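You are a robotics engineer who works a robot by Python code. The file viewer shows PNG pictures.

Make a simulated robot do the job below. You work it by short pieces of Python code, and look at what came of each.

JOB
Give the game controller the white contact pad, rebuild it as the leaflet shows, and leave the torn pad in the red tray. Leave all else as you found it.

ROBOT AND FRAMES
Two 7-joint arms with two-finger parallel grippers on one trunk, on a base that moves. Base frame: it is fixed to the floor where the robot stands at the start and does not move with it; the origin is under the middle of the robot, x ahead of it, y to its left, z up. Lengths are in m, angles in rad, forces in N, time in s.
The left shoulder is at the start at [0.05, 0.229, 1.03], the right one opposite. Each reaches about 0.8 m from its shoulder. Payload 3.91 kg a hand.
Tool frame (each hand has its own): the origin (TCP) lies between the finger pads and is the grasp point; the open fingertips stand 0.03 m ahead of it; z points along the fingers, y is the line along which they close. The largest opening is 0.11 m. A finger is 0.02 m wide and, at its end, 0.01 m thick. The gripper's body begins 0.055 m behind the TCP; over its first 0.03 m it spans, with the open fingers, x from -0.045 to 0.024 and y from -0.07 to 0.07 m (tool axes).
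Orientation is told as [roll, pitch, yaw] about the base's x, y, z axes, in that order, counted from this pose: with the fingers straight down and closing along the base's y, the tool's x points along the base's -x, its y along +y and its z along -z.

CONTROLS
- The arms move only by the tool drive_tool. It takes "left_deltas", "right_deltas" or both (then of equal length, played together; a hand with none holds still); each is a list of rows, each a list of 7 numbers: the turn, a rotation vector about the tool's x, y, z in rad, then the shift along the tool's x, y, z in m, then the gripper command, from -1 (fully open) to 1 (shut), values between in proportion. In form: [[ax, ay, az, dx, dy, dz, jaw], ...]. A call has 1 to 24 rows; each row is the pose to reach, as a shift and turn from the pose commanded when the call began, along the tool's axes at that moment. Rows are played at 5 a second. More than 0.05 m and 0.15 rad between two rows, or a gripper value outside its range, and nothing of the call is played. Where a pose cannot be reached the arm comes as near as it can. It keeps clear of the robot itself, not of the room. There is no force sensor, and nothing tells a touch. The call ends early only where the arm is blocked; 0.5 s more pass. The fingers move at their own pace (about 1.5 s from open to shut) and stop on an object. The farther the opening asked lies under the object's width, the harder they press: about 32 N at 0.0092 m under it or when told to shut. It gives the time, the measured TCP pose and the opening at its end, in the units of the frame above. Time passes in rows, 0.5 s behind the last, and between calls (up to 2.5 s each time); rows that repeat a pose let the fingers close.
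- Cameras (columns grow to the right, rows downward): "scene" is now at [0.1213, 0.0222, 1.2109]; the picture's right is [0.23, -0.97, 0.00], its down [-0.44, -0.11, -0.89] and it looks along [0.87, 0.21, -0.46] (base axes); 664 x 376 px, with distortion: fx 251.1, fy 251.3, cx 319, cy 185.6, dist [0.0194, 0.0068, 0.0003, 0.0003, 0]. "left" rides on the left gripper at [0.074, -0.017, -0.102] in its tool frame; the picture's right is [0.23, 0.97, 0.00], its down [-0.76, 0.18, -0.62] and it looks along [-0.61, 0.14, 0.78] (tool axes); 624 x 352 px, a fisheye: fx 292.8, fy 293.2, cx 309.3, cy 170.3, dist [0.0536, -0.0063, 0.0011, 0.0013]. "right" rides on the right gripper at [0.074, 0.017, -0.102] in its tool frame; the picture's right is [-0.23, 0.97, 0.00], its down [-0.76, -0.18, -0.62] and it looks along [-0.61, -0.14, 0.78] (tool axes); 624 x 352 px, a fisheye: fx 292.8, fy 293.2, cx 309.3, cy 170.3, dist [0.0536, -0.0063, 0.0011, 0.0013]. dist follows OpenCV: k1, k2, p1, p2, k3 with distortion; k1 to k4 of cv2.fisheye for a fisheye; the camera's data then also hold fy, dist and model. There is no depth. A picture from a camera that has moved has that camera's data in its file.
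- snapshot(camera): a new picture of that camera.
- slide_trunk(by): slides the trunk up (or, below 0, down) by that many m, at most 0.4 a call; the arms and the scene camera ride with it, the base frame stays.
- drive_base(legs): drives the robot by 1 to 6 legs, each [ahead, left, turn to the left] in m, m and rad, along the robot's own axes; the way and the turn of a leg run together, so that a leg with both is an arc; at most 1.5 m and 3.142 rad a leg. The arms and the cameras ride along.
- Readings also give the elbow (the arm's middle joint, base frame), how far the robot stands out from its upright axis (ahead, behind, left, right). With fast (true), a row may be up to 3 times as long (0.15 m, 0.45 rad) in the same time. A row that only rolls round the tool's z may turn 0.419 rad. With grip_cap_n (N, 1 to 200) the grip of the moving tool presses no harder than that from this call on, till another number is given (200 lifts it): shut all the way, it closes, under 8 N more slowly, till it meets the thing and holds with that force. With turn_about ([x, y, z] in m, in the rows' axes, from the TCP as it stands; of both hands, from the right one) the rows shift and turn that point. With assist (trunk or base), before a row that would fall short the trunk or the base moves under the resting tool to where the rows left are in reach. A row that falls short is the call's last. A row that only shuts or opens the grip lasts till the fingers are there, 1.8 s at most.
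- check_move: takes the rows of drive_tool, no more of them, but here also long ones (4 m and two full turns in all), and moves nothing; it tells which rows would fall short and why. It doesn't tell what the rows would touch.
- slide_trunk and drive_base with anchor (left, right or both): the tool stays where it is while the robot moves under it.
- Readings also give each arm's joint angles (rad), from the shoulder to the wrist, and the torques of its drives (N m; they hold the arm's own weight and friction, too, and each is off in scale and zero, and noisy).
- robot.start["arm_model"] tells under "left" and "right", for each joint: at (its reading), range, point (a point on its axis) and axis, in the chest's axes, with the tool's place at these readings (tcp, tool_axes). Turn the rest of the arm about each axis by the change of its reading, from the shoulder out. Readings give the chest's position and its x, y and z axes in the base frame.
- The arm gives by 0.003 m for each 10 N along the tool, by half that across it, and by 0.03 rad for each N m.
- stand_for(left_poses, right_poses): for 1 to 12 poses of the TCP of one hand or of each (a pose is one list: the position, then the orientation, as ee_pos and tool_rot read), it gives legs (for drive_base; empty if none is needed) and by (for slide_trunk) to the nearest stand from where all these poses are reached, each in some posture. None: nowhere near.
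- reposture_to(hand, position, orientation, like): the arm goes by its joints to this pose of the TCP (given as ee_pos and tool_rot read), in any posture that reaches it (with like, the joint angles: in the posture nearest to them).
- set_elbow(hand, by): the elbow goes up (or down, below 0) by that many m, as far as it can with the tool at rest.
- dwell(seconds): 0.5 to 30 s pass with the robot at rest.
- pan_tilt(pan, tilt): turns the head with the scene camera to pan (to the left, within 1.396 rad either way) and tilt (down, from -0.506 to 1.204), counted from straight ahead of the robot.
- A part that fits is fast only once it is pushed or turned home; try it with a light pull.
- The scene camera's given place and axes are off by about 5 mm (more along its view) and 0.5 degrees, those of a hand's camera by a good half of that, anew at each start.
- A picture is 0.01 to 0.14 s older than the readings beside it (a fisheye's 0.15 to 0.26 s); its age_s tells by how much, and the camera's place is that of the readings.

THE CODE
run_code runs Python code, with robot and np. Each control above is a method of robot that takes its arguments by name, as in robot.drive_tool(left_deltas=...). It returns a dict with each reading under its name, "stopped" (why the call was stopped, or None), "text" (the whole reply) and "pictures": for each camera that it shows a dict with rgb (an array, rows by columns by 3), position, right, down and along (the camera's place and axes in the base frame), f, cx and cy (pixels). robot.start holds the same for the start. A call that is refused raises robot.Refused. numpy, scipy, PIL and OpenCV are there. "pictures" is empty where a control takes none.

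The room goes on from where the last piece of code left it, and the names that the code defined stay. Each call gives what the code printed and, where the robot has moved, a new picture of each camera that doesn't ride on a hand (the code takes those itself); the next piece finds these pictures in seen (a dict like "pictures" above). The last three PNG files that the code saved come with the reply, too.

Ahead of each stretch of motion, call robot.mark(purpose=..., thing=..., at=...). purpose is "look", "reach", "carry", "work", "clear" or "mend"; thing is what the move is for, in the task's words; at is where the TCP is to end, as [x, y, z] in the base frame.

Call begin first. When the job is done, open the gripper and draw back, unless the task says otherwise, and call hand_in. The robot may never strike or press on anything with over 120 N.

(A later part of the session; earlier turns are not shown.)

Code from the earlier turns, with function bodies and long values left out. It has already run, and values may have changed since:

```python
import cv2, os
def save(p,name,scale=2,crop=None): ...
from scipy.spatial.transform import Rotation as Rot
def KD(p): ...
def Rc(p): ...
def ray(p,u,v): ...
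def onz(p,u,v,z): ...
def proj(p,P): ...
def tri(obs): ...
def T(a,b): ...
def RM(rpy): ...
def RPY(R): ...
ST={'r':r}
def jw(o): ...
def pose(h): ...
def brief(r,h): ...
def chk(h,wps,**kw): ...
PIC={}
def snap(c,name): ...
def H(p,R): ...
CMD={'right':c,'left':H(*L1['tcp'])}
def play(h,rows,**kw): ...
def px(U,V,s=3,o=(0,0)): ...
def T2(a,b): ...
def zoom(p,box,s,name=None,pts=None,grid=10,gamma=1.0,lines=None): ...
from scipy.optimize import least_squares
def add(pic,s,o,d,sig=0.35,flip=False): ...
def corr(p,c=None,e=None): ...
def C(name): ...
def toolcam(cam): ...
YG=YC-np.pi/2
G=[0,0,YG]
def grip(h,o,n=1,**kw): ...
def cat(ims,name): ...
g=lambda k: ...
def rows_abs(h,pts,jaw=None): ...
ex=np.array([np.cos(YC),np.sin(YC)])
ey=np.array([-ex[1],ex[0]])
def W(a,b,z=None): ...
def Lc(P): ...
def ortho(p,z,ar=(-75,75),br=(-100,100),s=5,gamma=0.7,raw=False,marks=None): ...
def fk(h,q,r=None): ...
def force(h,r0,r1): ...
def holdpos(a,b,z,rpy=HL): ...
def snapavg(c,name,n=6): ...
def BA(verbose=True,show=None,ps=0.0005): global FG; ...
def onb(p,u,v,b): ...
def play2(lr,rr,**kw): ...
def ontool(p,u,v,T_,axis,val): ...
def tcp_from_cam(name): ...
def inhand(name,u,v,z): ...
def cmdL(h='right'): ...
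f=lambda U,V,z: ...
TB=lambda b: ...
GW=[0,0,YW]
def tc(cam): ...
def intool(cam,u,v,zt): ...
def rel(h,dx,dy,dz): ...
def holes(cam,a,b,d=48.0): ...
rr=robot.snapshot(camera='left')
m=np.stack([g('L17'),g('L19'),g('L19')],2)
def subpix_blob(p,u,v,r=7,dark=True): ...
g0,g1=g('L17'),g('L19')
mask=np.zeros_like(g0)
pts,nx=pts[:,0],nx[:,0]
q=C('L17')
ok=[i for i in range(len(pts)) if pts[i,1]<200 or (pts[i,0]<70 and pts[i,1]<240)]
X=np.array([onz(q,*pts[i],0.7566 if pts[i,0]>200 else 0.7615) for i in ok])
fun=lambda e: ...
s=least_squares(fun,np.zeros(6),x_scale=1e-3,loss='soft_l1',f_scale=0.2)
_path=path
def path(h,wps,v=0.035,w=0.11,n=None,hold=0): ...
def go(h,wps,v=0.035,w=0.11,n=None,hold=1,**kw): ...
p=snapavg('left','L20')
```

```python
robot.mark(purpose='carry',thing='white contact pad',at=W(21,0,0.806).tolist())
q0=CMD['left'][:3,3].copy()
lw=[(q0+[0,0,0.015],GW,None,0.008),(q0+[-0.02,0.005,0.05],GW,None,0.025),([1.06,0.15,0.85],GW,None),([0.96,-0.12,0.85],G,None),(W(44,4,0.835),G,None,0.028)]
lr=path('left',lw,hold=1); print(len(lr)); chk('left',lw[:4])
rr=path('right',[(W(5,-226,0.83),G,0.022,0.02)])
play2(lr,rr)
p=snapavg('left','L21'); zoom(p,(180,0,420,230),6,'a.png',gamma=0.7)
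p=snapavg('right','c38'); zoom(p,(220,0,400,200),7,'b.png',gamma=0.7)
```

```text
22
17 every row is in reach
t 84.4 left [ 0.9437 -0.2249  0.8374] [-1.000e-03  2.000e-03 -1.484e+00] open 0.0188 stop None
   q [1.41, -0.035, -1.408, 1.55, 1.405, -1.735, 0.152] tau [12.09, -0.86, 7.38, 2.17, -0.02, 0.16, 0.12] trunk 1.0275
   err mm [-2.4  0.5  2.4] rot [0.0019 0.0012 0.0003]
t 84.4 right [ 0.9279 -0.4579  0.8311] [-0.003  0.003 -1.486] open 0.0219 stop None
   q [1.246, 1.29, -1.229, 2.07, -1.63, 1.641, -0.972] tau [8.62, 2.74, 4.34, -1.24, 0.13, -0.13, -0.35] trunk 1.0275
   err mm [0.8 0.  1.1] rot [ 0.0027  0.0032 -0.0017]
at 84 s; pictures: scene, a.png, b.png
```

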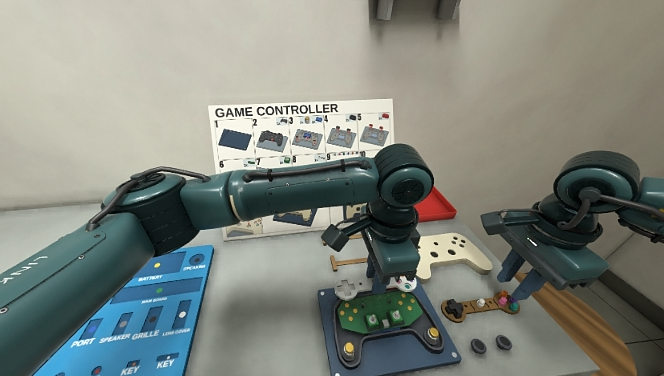

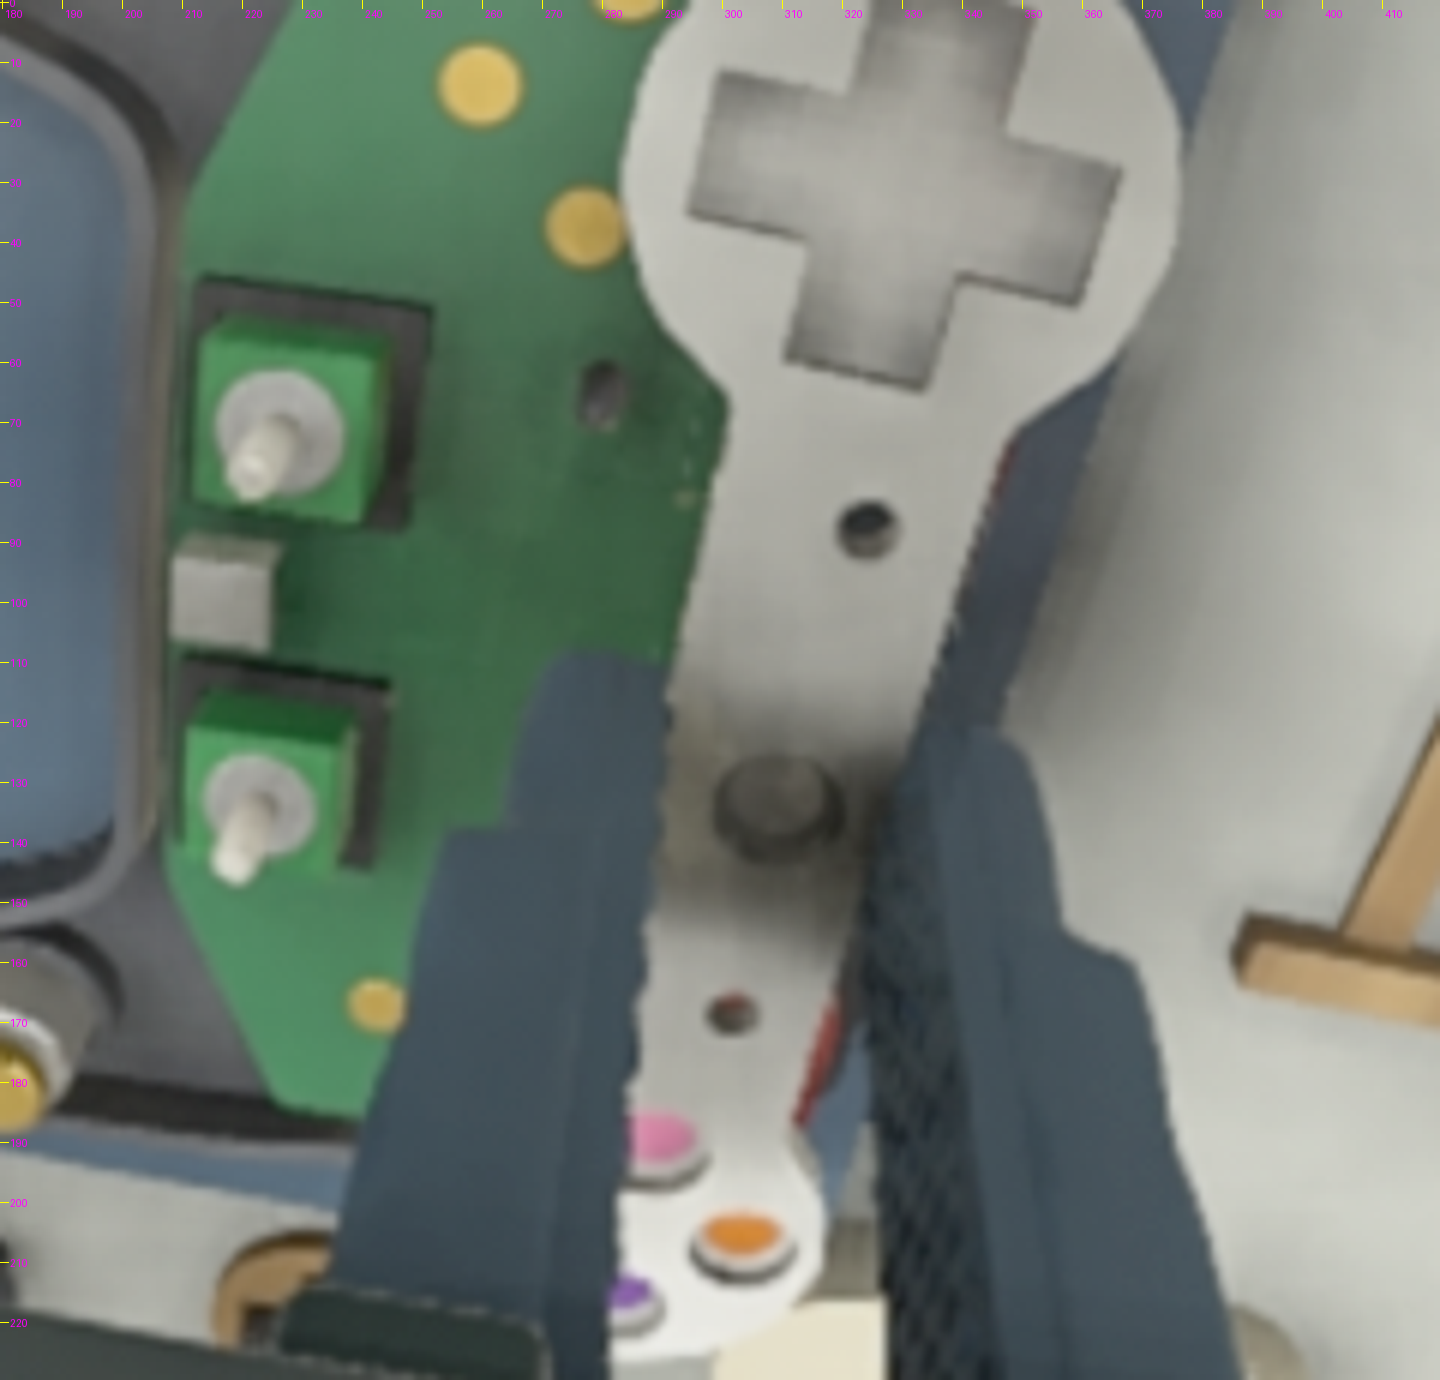

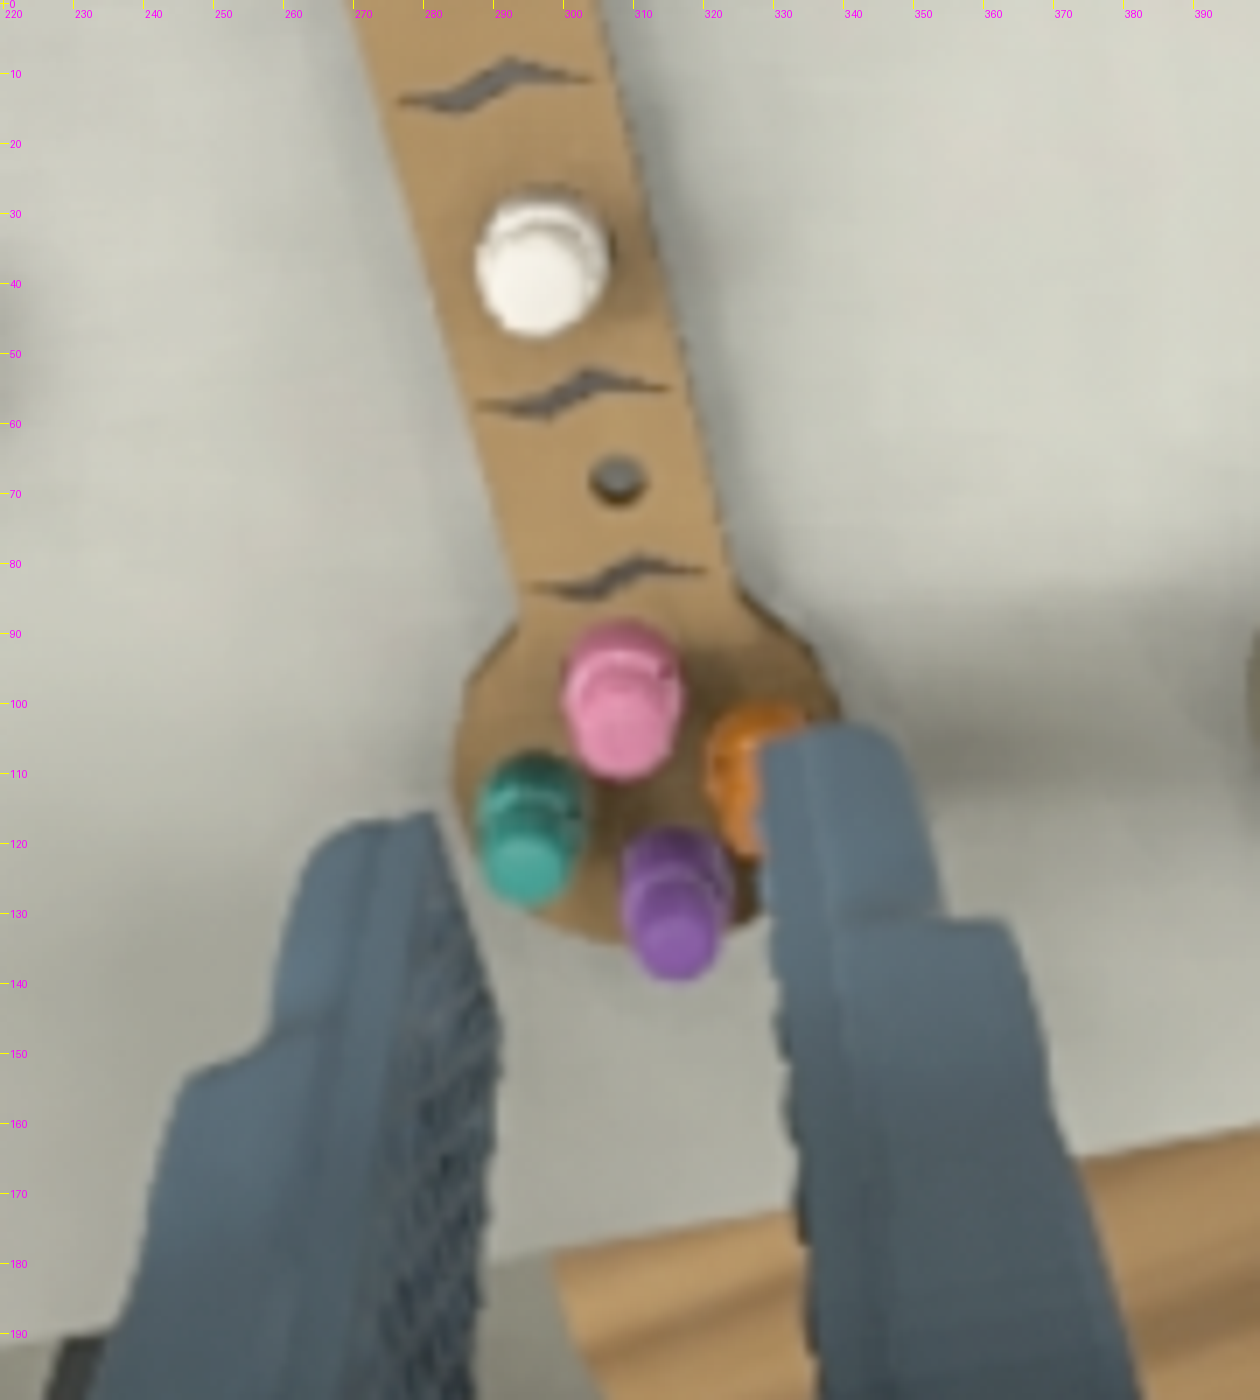

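```python
zoom(PIC['c31'],(220,55,340,175),12,'a.png',gamma=0.6)
zoom(PIC['L21'],(200,35,320,155),12,'b.png',gamma=0.6)
print(holes('left',subpix_blob(PIC['L20'],325,87,8),subpix_blob(PIC['L20'],302.6,167.5,6)))
m=np.stack([g('L20'),g('L21'),g('L21')],2); zoom({'rgb':m},(250,0,390,220),5,'c.png')
```

```text
(26.86, array([25.02,  1.75, 26.86]), array([-22.98,   1.66,  26.86]))
at 84 s; pictures: a.png, b.png, c.png
```

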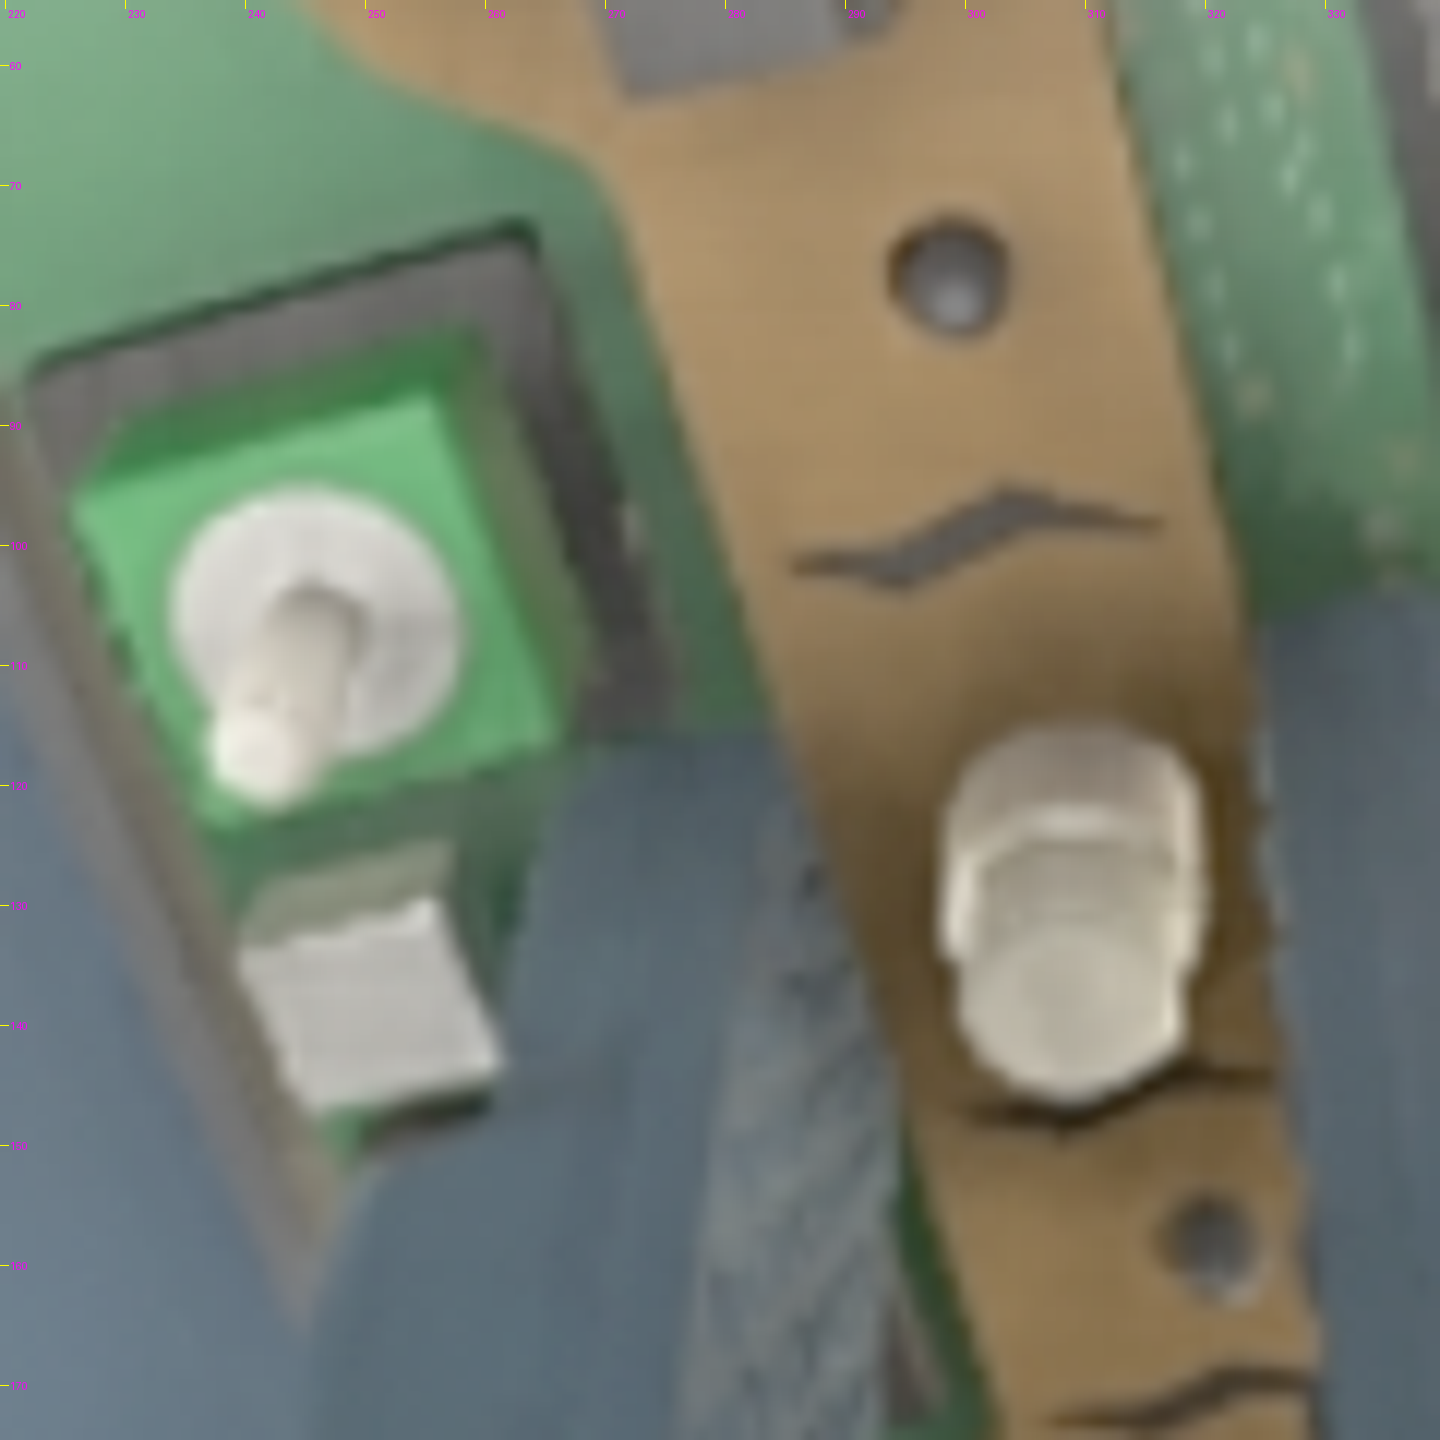

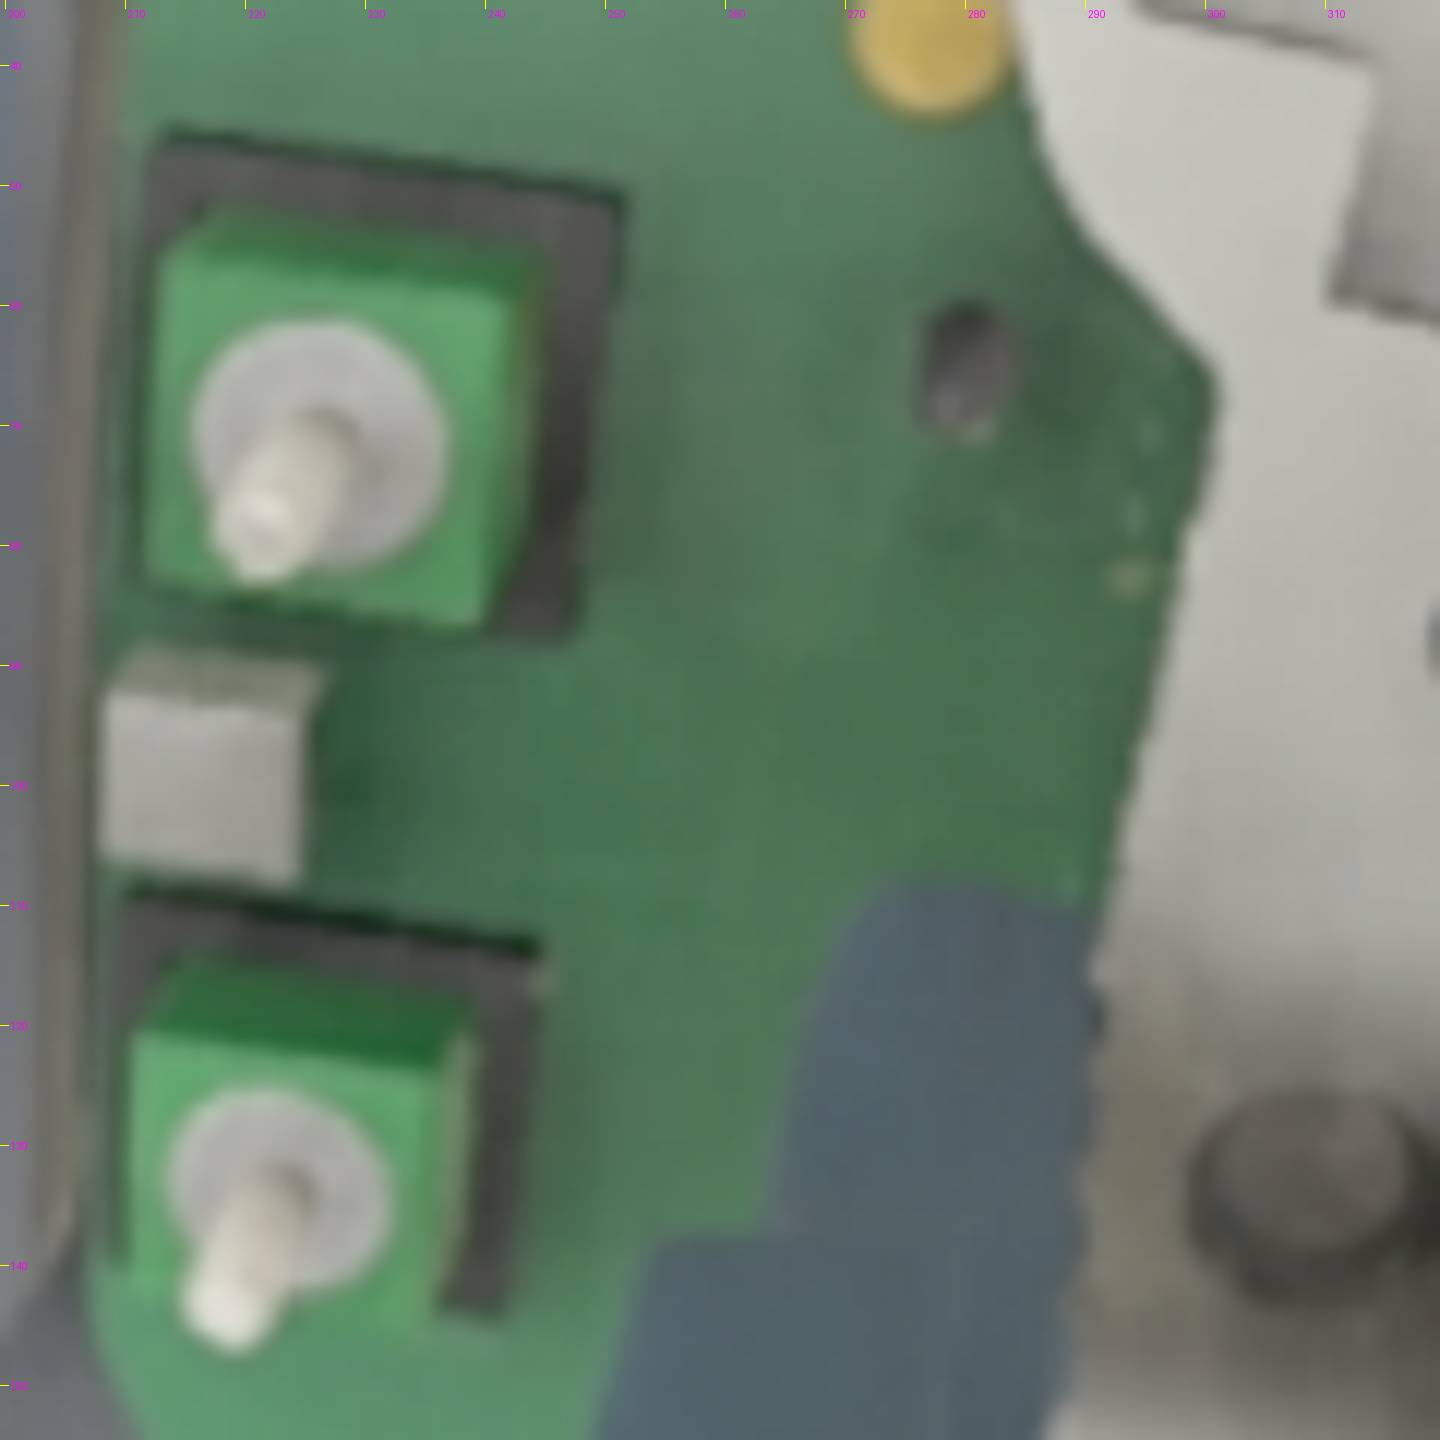

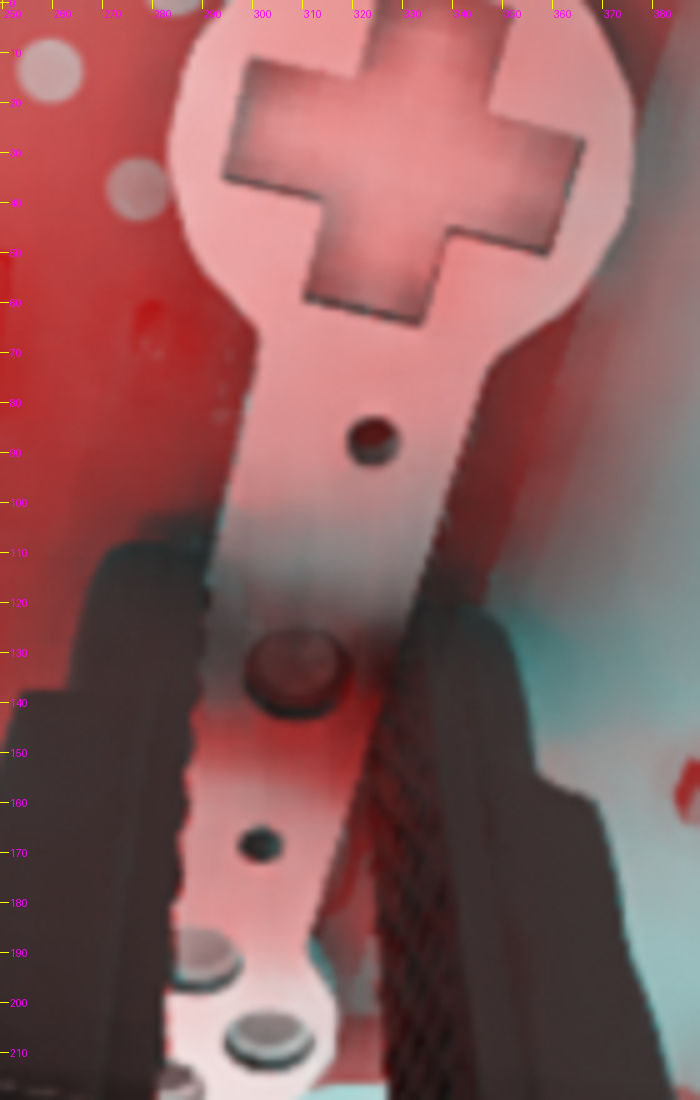

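```python
BO=[]
def badd(pic,s,o,d,sig=0.35):
    for n,(U,V) in d.items(): BO.append((pic,n,*px(U,V,s,o),sig))
badd('c31',12,(220,55),dict(kL0=(22,378),kL1=(530,240),kL2=(685,728),mL0=(70,500),mL1=(433,392),mL2=(560,735),mL3=(210,833),dL=(317,620),shL=(258,752),cn0=(237,953),cn1=(435,897),cn2=(506,1072),cn3=(310,1114),HL=(950,276),HR=(1209,1247)))
badd('L21',12,(200,35),dict(kL0=(152,148),kL1=(625,210),kL2=(575,648),mL0=(163,255),mL1=(508,305),mL2=(482,630),mL3=(143,580),dL=(320,445),shL=(258,535),cn0=(105,690),cn1=(310,717),cn2=(300,883),cn3=(100,858),kR0=(122,907),kR1=(543,962),kR2=(508,1322),mR0=(135,1030),mR1=(437,1072),dR=(281,1188),shR=(227,1308)))
badd('c28',14,(230,50),dict(kL0=(128,268),kL1=(612,142),kL2=(755,592),kR0=(410,1035),kR1=(850,932),kR2=(968,1328),mL0=(165,378),mL1=(512,272),mL2=(630,605),mL3=(290,700),mR0=(470,1160),mR1=(785,1082),dL=(399,494),dR=(672,1265),shL=(352,598),shR=(656,1396),cn0=(305,825),cn1=(512,778),cn2=(570,943),cn3=(372,993),HL=(1016,168),HR=(1270,1124)))
BM={}; BE={}
def boardBA(loose=('c28',)):
    names=sorted({o[1] for o in BO}); pics=sorted({o[0] for o in BO})
    z0=lambda n:{'k':0.776,'m':0.7845,'d':0.786,'s':0.795,'c':0.779,'H':0.7787,'g':0.7737,'p':0.7737}[n[0]]
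    X0=[BM[n] if n in BM else next(onz(corr(PIC[o[0]]),o[2],o[3],z0(n)) for o in BO if o[1]==n) for n in names]
    def f(x):
        E=x[:6*len(pics)].reshape(-1,6); X=dict(zip(names,x[6*len(pics):].reshape(-1,3))); res=[]
        for i,k in enumerate(pics):
            ob=[o for o in BO if o[0]==k]; res.append(((proj(corr(PIC[k],None,E[i]),[X[o[1]] for o in ob])-np.array([o[2:4] for o in ob]))/np.array([o[4] for o in ob])[:,None]).ravel())
            res.append(E[i]/np.r_[[0.003 if k in loose else 0.0007]*3,[0.002]*3])
        for c in 'kmdscHg':
            zs=np.array([X[n][2] for n in names if n[0]==c])
            if len(zs): res.append((zs-zs.mean())/0.0001); res.append([(zs.mean()-z0(c))/0.003])
        res.append([(np.linalg.norm(X['HL']-X['HR'])-0.048)/0.00015])
        return np.concatenate(res)
    s=least_squares(f,np.r_[np.zeros(6*len(pics)),np.ravel(X0)],x_scale=1e-3,loss='soft_l1',f_scale=2)
    for i,k in enumerate(pics): BE[k]=s.x[6*i:6*i+6]; print(k,(BE[k]*1000).round(1))
    for n,X in zip(names,s.x[6*len(pics):].reshape(-1,3)): BM[n]=X
    print('cost',s.cost,len(s.fun)-len(s.x)); print({n:[*Lc(BM[n]).round(1).tolist(),round(BM[n][2]*1000,1)] for n in names})
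boardBA()
def true_tcp(name,e):
    t,R=tcp_from_cam(name); o=PIC[name]['tcp'][0]; dR=Rot.from_rotvec(e[3:]).as_matrix(); return H(o+dR@(t-o)+e[:3],dR@R)
T21=true_tcp('L21',BE['L21']); print(Lc(T21[:3,3]),T21[2,3],RPY(T21[:3,:3]),cmdL('left'))
q=corr(PIC['L21'],None,BE['L21']); print('pin base',Lc(onz(q,*px(968,345,12,(200,35)),BM['HL'][2]-0.005)),'tip',Lc(onz(q,*px(958,402,12,(200,35)),BM['HL'][2]-0.001)))
```

```text
L21 [ 0.1  1.  -0.1 -0.7 -0.7 -4.3]
c28 [ 0.  -1.9 -0.9  0.1  0.6  1.7]
c31 [-0.1 -0.8  0.1  1.   0.1  1.3]
cost 34.25642126444641 77
{'HL': [22.3, 25.9, np.float64(781.5)], 'HR': [22.8, -22.1, np.float64(781.5)], 'cn0': [-16.5, 2.9, np.float64(780.7)], 'cn1': [-6.5, 3.2, np.float64(780.7)], 'cn2': [-6.3, -5.9, np.float64(780.7)], 'cn3': [-16.2, -6.2, np.float64(780.7)], 'dL': [-6.3, 18.5, np.float64(783.4)], 'dR': [-5.7, -22.2, np.float64(783.4)], 'kL0': [-17.0, 29.4, np.float64(776.7)], 'kL1': [5.5, 29.7, np.float64(776.7)], 'kL2': [5.7, 7.3, np.float64(776.7)], 'kR0': [-16.4, -10.9, np.float64(776.7)], 'kR1': [5.9, -10.1, np.float64(776.7)], 'kR2': [6.0, -32.9, np.float64(776.7)], 'mL0': [-14.6, 26.1, np.float64(782.9)], 'mL1': [1.3, 26.6, np.float64(782.9)], 'mL2': [1.8, 10.6, np.float64(782.9)], 'mL3': [-14.4, 10.0, np.float64(782.9)], 'mR0': [-13.7, -14.6, np.float64(782.9)], 'mR1': [2.0, -14.0, np.float64(782.9)], 'shL': [-6.4, 18.6, np.float64(794.8)], 'shR': [-5.5, -22.0, np.float64(794.8)]}
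[42.47064016  4.95878709] 0.8364864214610851 [ 4.72555088e-05  2.17827394e-04 -1.48778741e+00] [44.  4.]
pin base [21.78855959 26.2309309 ] tip [21.92920076 24.78825066]
at 84 s; pictures: none, as the robot has not moved
```

```python
ZB={'k':0.7765,'m':0.7838,'d':0.7843,'s':0.795,'c':0.7802,'g':0.7737,'p':0.7737}
q=corr(PIC['L21']); LM={o[1]:onz(q,o[2],o[3],ZB[o[1][0]]) for o in BO if o[0]=='L21'}
LM['pL']=onz(q,*px(968,346,12,(200,35)),0.7737)
for n,UV in dict(g1=(481,85),g2=(587,227),g3=(378,1005)).items(): LM[n]=onz(q,*px(*UV,6,(180,0)),0.7737)
print({n:Lc(v).round(1).tolist() for n,v in LM.items()})
t,R=tcp_from_cam('L21'); print(Lc(t),t[2],RPY(R))
hz,hA,hB=holes('left',subpix_blob(PIC['L20'],325,87,8),subpix_blob(PIC['L20'],302.6,167.5,6),48.4); print(hz,hA,hB)
q=corr(PIC['c31']); t31,R31=tcp_from_cam('c31')
print('c31',{o[1]:Lc(onz(q,o[2],o[3],{**ZB,'H':0.7790}[o[1][0]])).round(1).tolist() for o in BO if o[0]=='c31'})
```

```text
{'kL0': [-17.7, 27.8], 'kL1': [4.8, 28.6], 'kL2': [5.4, 6.2], 'mL0': [-14.8, 25.2], 'mL1': [1.2, 25.5], 'mL2': [1.8, 9.6], 'mL3': [-14.5, 9.2], 'dL': [-6.5, 17.6], 'shL': [-6.6, 17.3], 'cn0': [-17.0, 1.5], 'cn1': [-6.7, 1.9], 'cn2': [-6.4, -7.3], 'cn3': [-16.8, -7.8], 'kR0': [-16.5, -12.5], 'kR1': [5.8, -11.4], 'kR2': [6.2, -34.1], 'mR0': [-13.6, -15.2], 'mR1': [2.0, -14.6], 'dR': [-5.4, -22.8], 'shR': [-5.6, -23.1], 'pL': [21.4, 24.2], 'g1': [5.5, 49.8], 'g2': [17.2, 38.7], 'g3': [8.0, -55.0]}
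[42.30662079  3.97505065] 0.8365753075416869 [-6.00588334e-04  9.31956890e-04 -1.48353625e+00]
27.91 [24.61  1.91 27.91] [-23.79   1.81  27.91]
c31 {'kL0': [-16.9, 30.5], 'kL1': [5.8, 30.6], 'kL2': [5.6, 7.5], 'mL0': [-13.9, 27.3], 'mL1': [2.0, 27.9], 'mL2': [2.2, 12.0], 'mL3': [-13.8, 11.2], 'dL': [-5.7, 19.8], 'shL': [-6.1, 19.6], 'cn0': [-16.3, 3.4], 'cn1': [-6.6, 3.9], 'cn2': [-6.5, -5.6], 'cn3': [-16.1, -5.6], 'HL': [22.2, 25.9], 'HR': [22.3, -23.2]}
at 84 s; pictures: none, as the robot has not moved
```

```python
GL=[0,0,YG+0.025]
go('left',[(W(21.5,-0.9,0.826),GL,None,0.012),(W(21.5,-0.9,0.8165),GL,None,0.005)],hold=2)
p=snapavg('left','L22'); zoom(p,(205,45,345,185),11,'a.png',gamma=0.6)
```

```text
t 85.9 left [ 0.9237 -0.2332  0.817 ] [-0.002  0.    -1.455] open 0.0188 stop None
   q [1.381, -0.052, -1.456, 1.588, 1.381, -1.696, 0.239] tau [11.48, -1.46, 7.05, 2.25, 0.01, 0.12, 0.11] trunk 1.0297
   err mm [-0.4 -0.9  0.5] rot [-0.0002  0.002   0.0043]
at 86 s; pictures: scene, a.png
```

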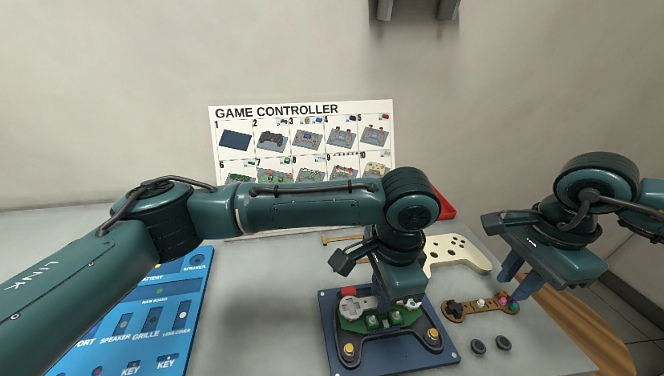

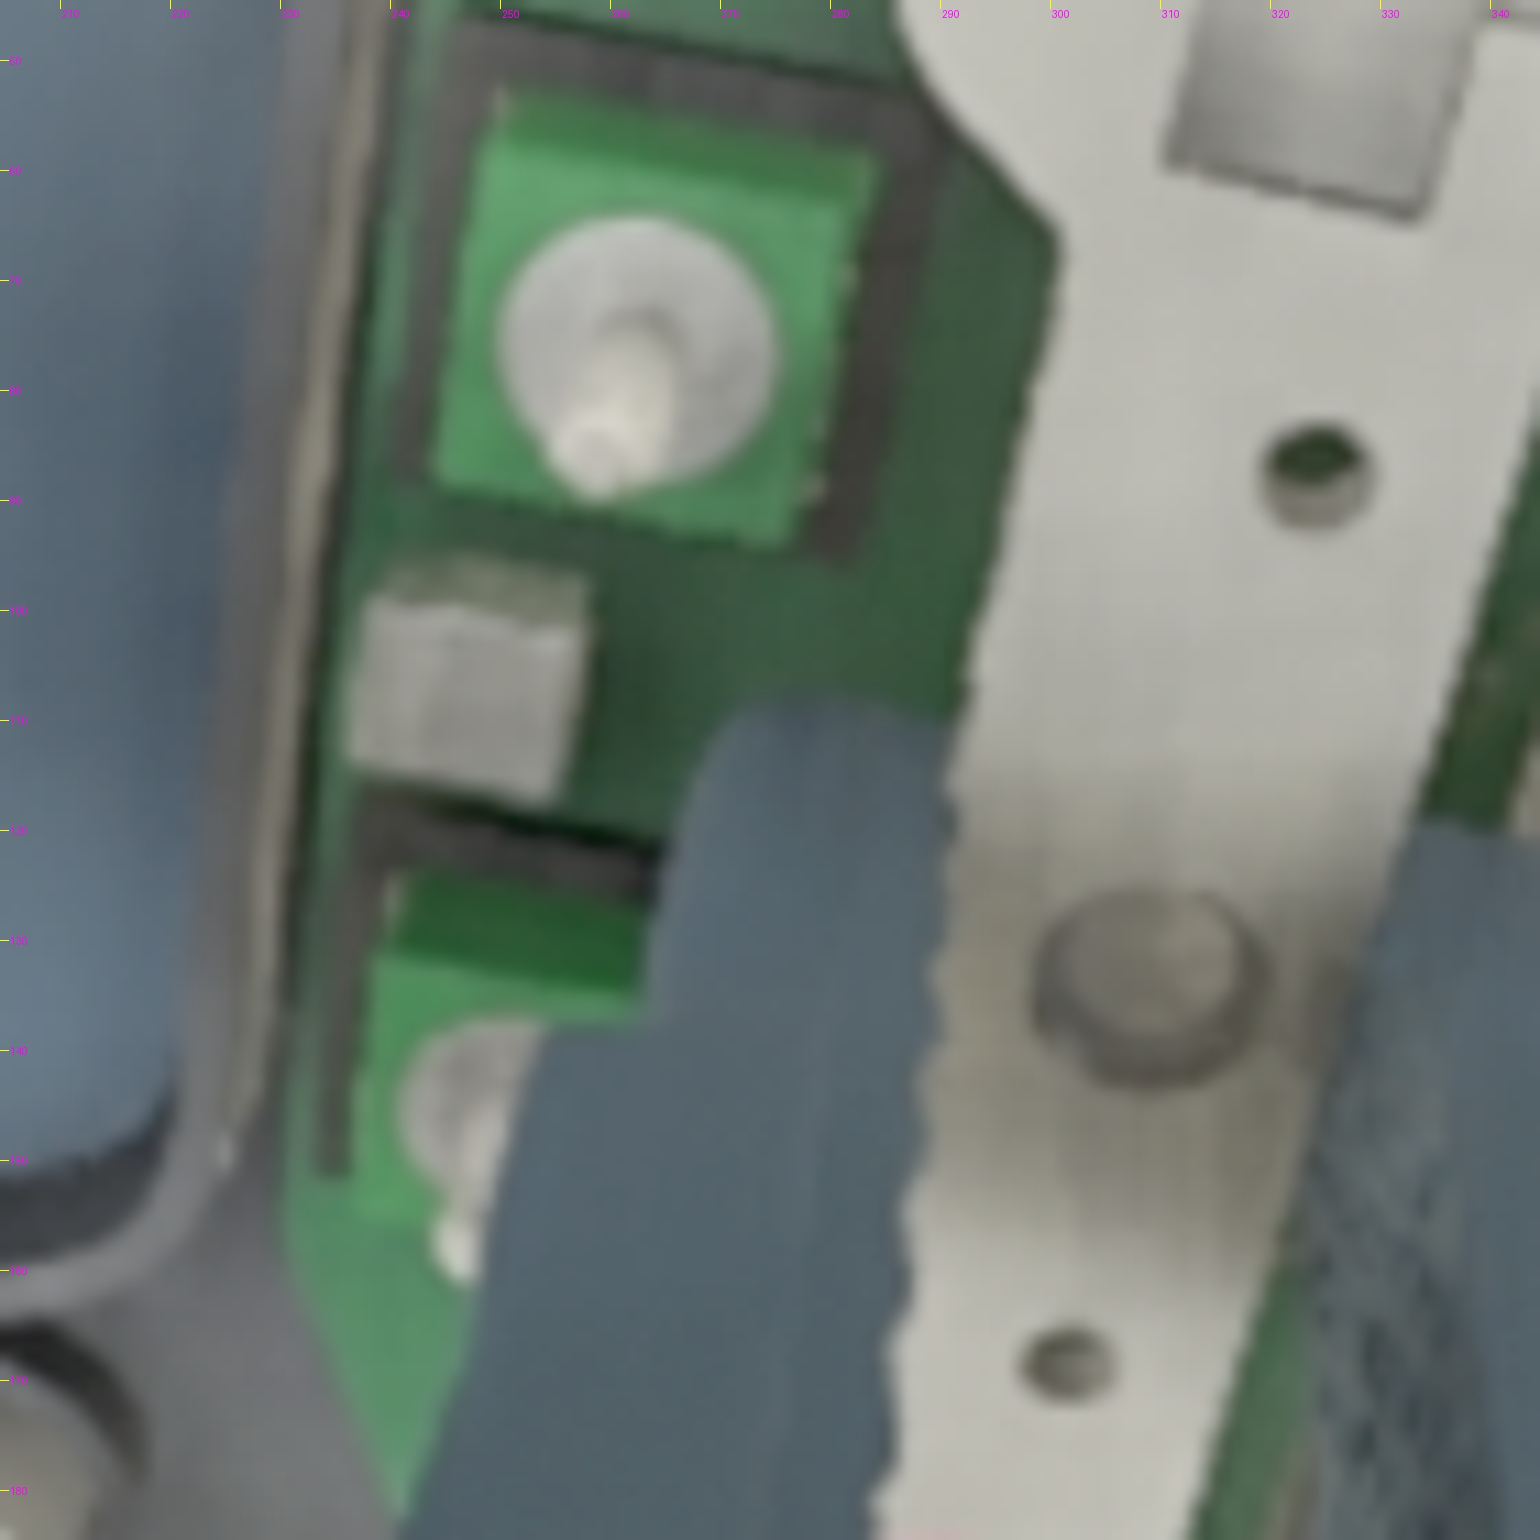

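```python
def pnp(name,model,clicks,s,o,ps=0.002,rs=0.002,sig=0.35):
    ns=[n for n in clicks if n in model]; X=np.array([model[n] for n in ns]); uv=np.array([px(*clicks[n],s,o) for n in ns])
    f=lambda e:np.r_[((proj(corr(PIC[name],None,e),X)-uv)/sig).ravel(),e/np.r_[ps,ps,0.001,[rs]*3]]
    r_=least_squares(f,np.zeros(6),x_scale=1e-3,loss='soft_l1',f_scale=1.5)
    print('e',(r_.x*1000).round(2),'rms px',(np.sqrt(np.mean(r_.fun[:-6]**2))*sig).round(2))
    return true_tcp(name,r_.x)
LM['pR']=LM['pL']+np.r_[ex*0.0485*0.024-ey*0.0485,0]
LM['pL']=LM['pL']
def holeerr(T_):
    A=(T_@np.r_[(hA+[0,0,5])/1000,1])[:3]; B=(T_@np.r_[(hB+[0,0,5])/1000,1])[:3]
    print('tcp',Lc(T_[:3,3]).round(2),T_[2,3].round(4),'rpy',RPY(T_[:3,:3]).round(4),'need L',(Lc(LM['pL'])-Lc(A)).round(2),'R',(Lc(LM['pR'])-Lc(B)).round(2),'pad bottom z',A[2].round(4),B[2].round(4))
T22=pnp('L22',LM,dict(kL0=(449,22),kL2=(852,570),mL0=(483,143),mL1=(848,212),mL2=(790,550),mL3=(432,478),dL=(637,351),cn0=(368,594),cn1=(586,629),cn2=(553,806),cn3=(348,762),kR0=(360,808),mR0=(372,953)),11,(205,45))
holeerr(T22); print(cmdL('left'))
```

```text
e [-1.46 -1.44  0.29  0.23  0.06  0.4 ] rms px 0.38
tcp [21.28 -3.79] 0.8171 rpy [ 4.0000e-04 -3.0000e-04 -1.4548e+00] need L [-1.04  3.34] R [-1.21  3.22] pad bottom z 0.7842 0.7842
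[21.5 -0.9]
at 86 s; pictures: none, as the robot has not moved
```

```python
r1=ST['r']; GL=[0,0,YG+0.024]
play('left',rows_abs('left',[(W(20.6,1.3,0.8158),GL),(W(20.3,1.9,0.814),GL),(W(20.3,1.9,0.812),GL),(W(20.3,1.9,0.812),GL),(W(20.3,1.9,0.812),GL)])); print(force('left',r1,ST['r']))
p=snapavg('left','L23'); zoom(p,(205,45,345,185),11,'a.png',gamma=0.6)
```

```text
t 87.0 left [ 0.9226 -0.2284  0.813 ] [-0.002 -0.002 -1.455] open 0.0188 stop None
   q [1.372, -0.04, -1.461, 1.604, 1.375, -1.691, 0.243] tau [12.05, -2.11, 7.24, 1.87, 0.03, -0.06, 0.09] trunk 1.0297
   err mm [-0.1  1.2  1. ] rot [-0.0022  0.0018  0.0053]
[-0.   0.5  1.2]
at 87 s; pictures: scene, a.png
```

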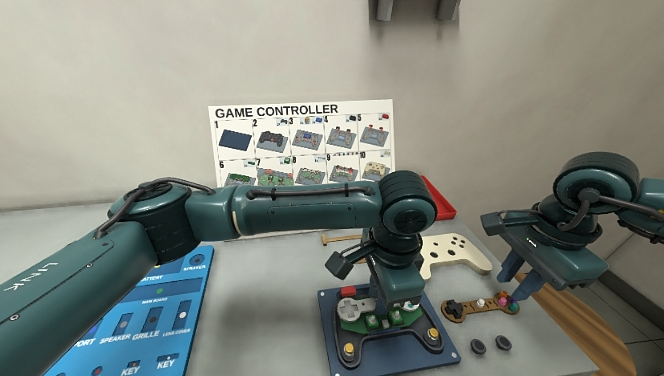

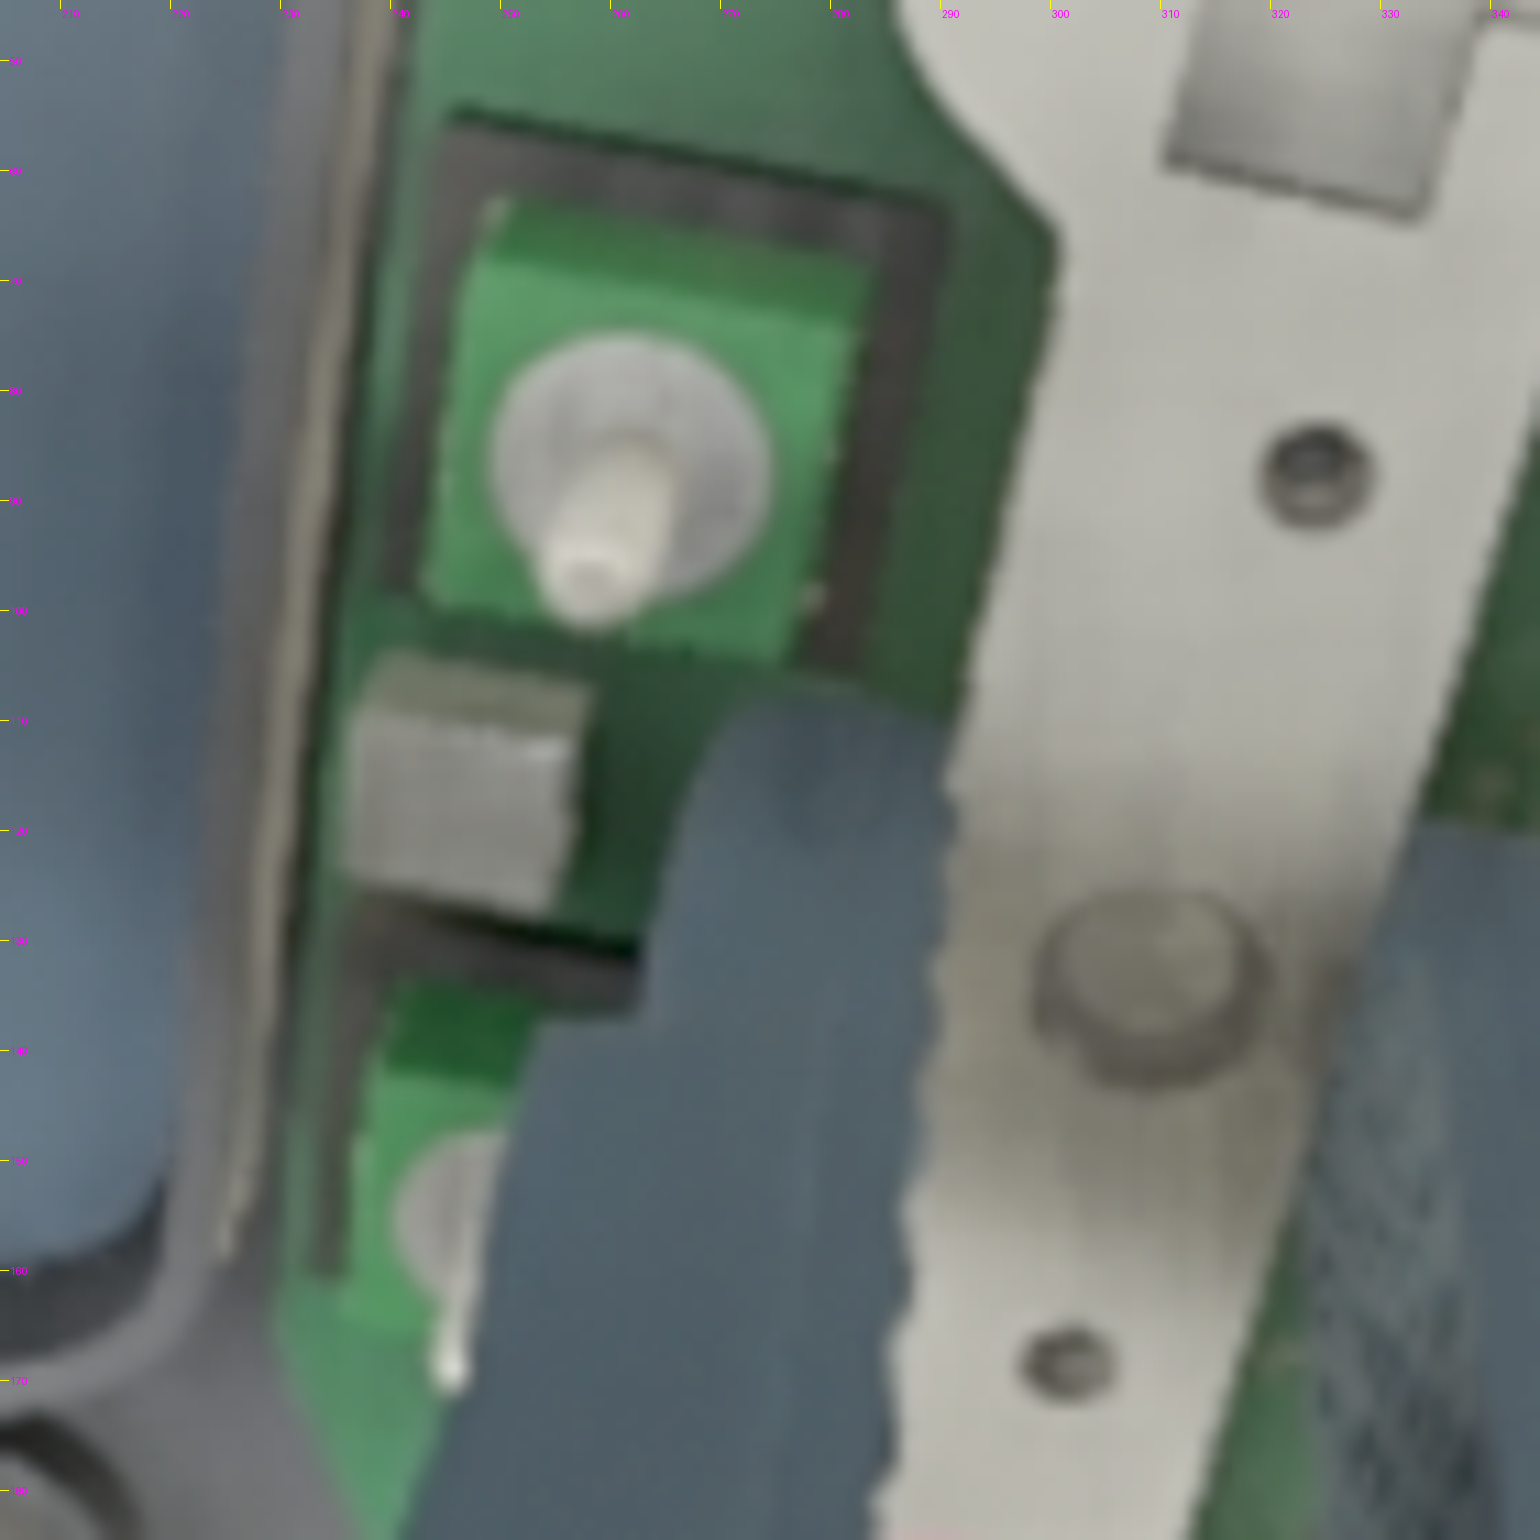

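```python
T23=pnp('L23',LM,dict(kL0=(440,124),kL1=(951,228),kL2=(857,682),mL0=(470,257),mL1=(848,332),mL2=(783,672),mL3=(420,602),dL=(629,468),cn0=(355,700),cn1=(582,742),cn2=(550,918),cn3=(335,872),kR0=(352,910),mR0=(365,1068)),11,(205,45))
holeerr(T23)
```

```text
e [-0.74 -2.26  0.13 -0.27  0.18  1.13] rms px 0.39
tcp [20.3  -0.26] 0.8125 rpy [ 2.0000e-04 -1.8000e-03 -1.4537e+00] need L [-0.03 -0.15] R [-0.24 -0.27] pad bottom z 0.7795 0.7796
at 87 s; pictures: none, as the robot has not moved
```

```python
robot.mark(purpose='work',thing='white contact pad',at=W(20.3,1.8,0.806).tolist())
r1=ST['r']
play('left',rows_abs('left',[(W(20.2,1.7,z),GL) for z in (0.8105,0.809,0.8075,0.806,0.8045,0.8045)])); print(force('left',r1,ST['r']))
p=snapavg('left','L24'); zoom(p,(205,45,345,185),11,'a.png',gamma=0.6)
m=np.stack([g('L23'),g('L24'),g('L24')],2); zoom({'rgb':m},(230,0,400,220),5,'b.png')
s=snapavg('scene','S15'); zoom(s,(315,270,465,376),10,'c.png',gamma=0.7)
```

```text
t 88.3 left [ 0.924  -0.2292  0.8075] [-0.003  0.    -1.455] open 0.0188 stop None
   q [1.363, -0.04, -1.47, 1.597, 1.367, -1.682, 0.237] tau [10.85, -2.17, 6.1, 1.85, 0.03, 0.1, 0.1] trunk 1.0298
   err mm [1.4 0.6 3. ] rot [-0.0003  0.003   0.0053]
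[-0.2 -0.8 -3.9]
at 88 s; pictures: scene, a.png, b.png, c.png
```

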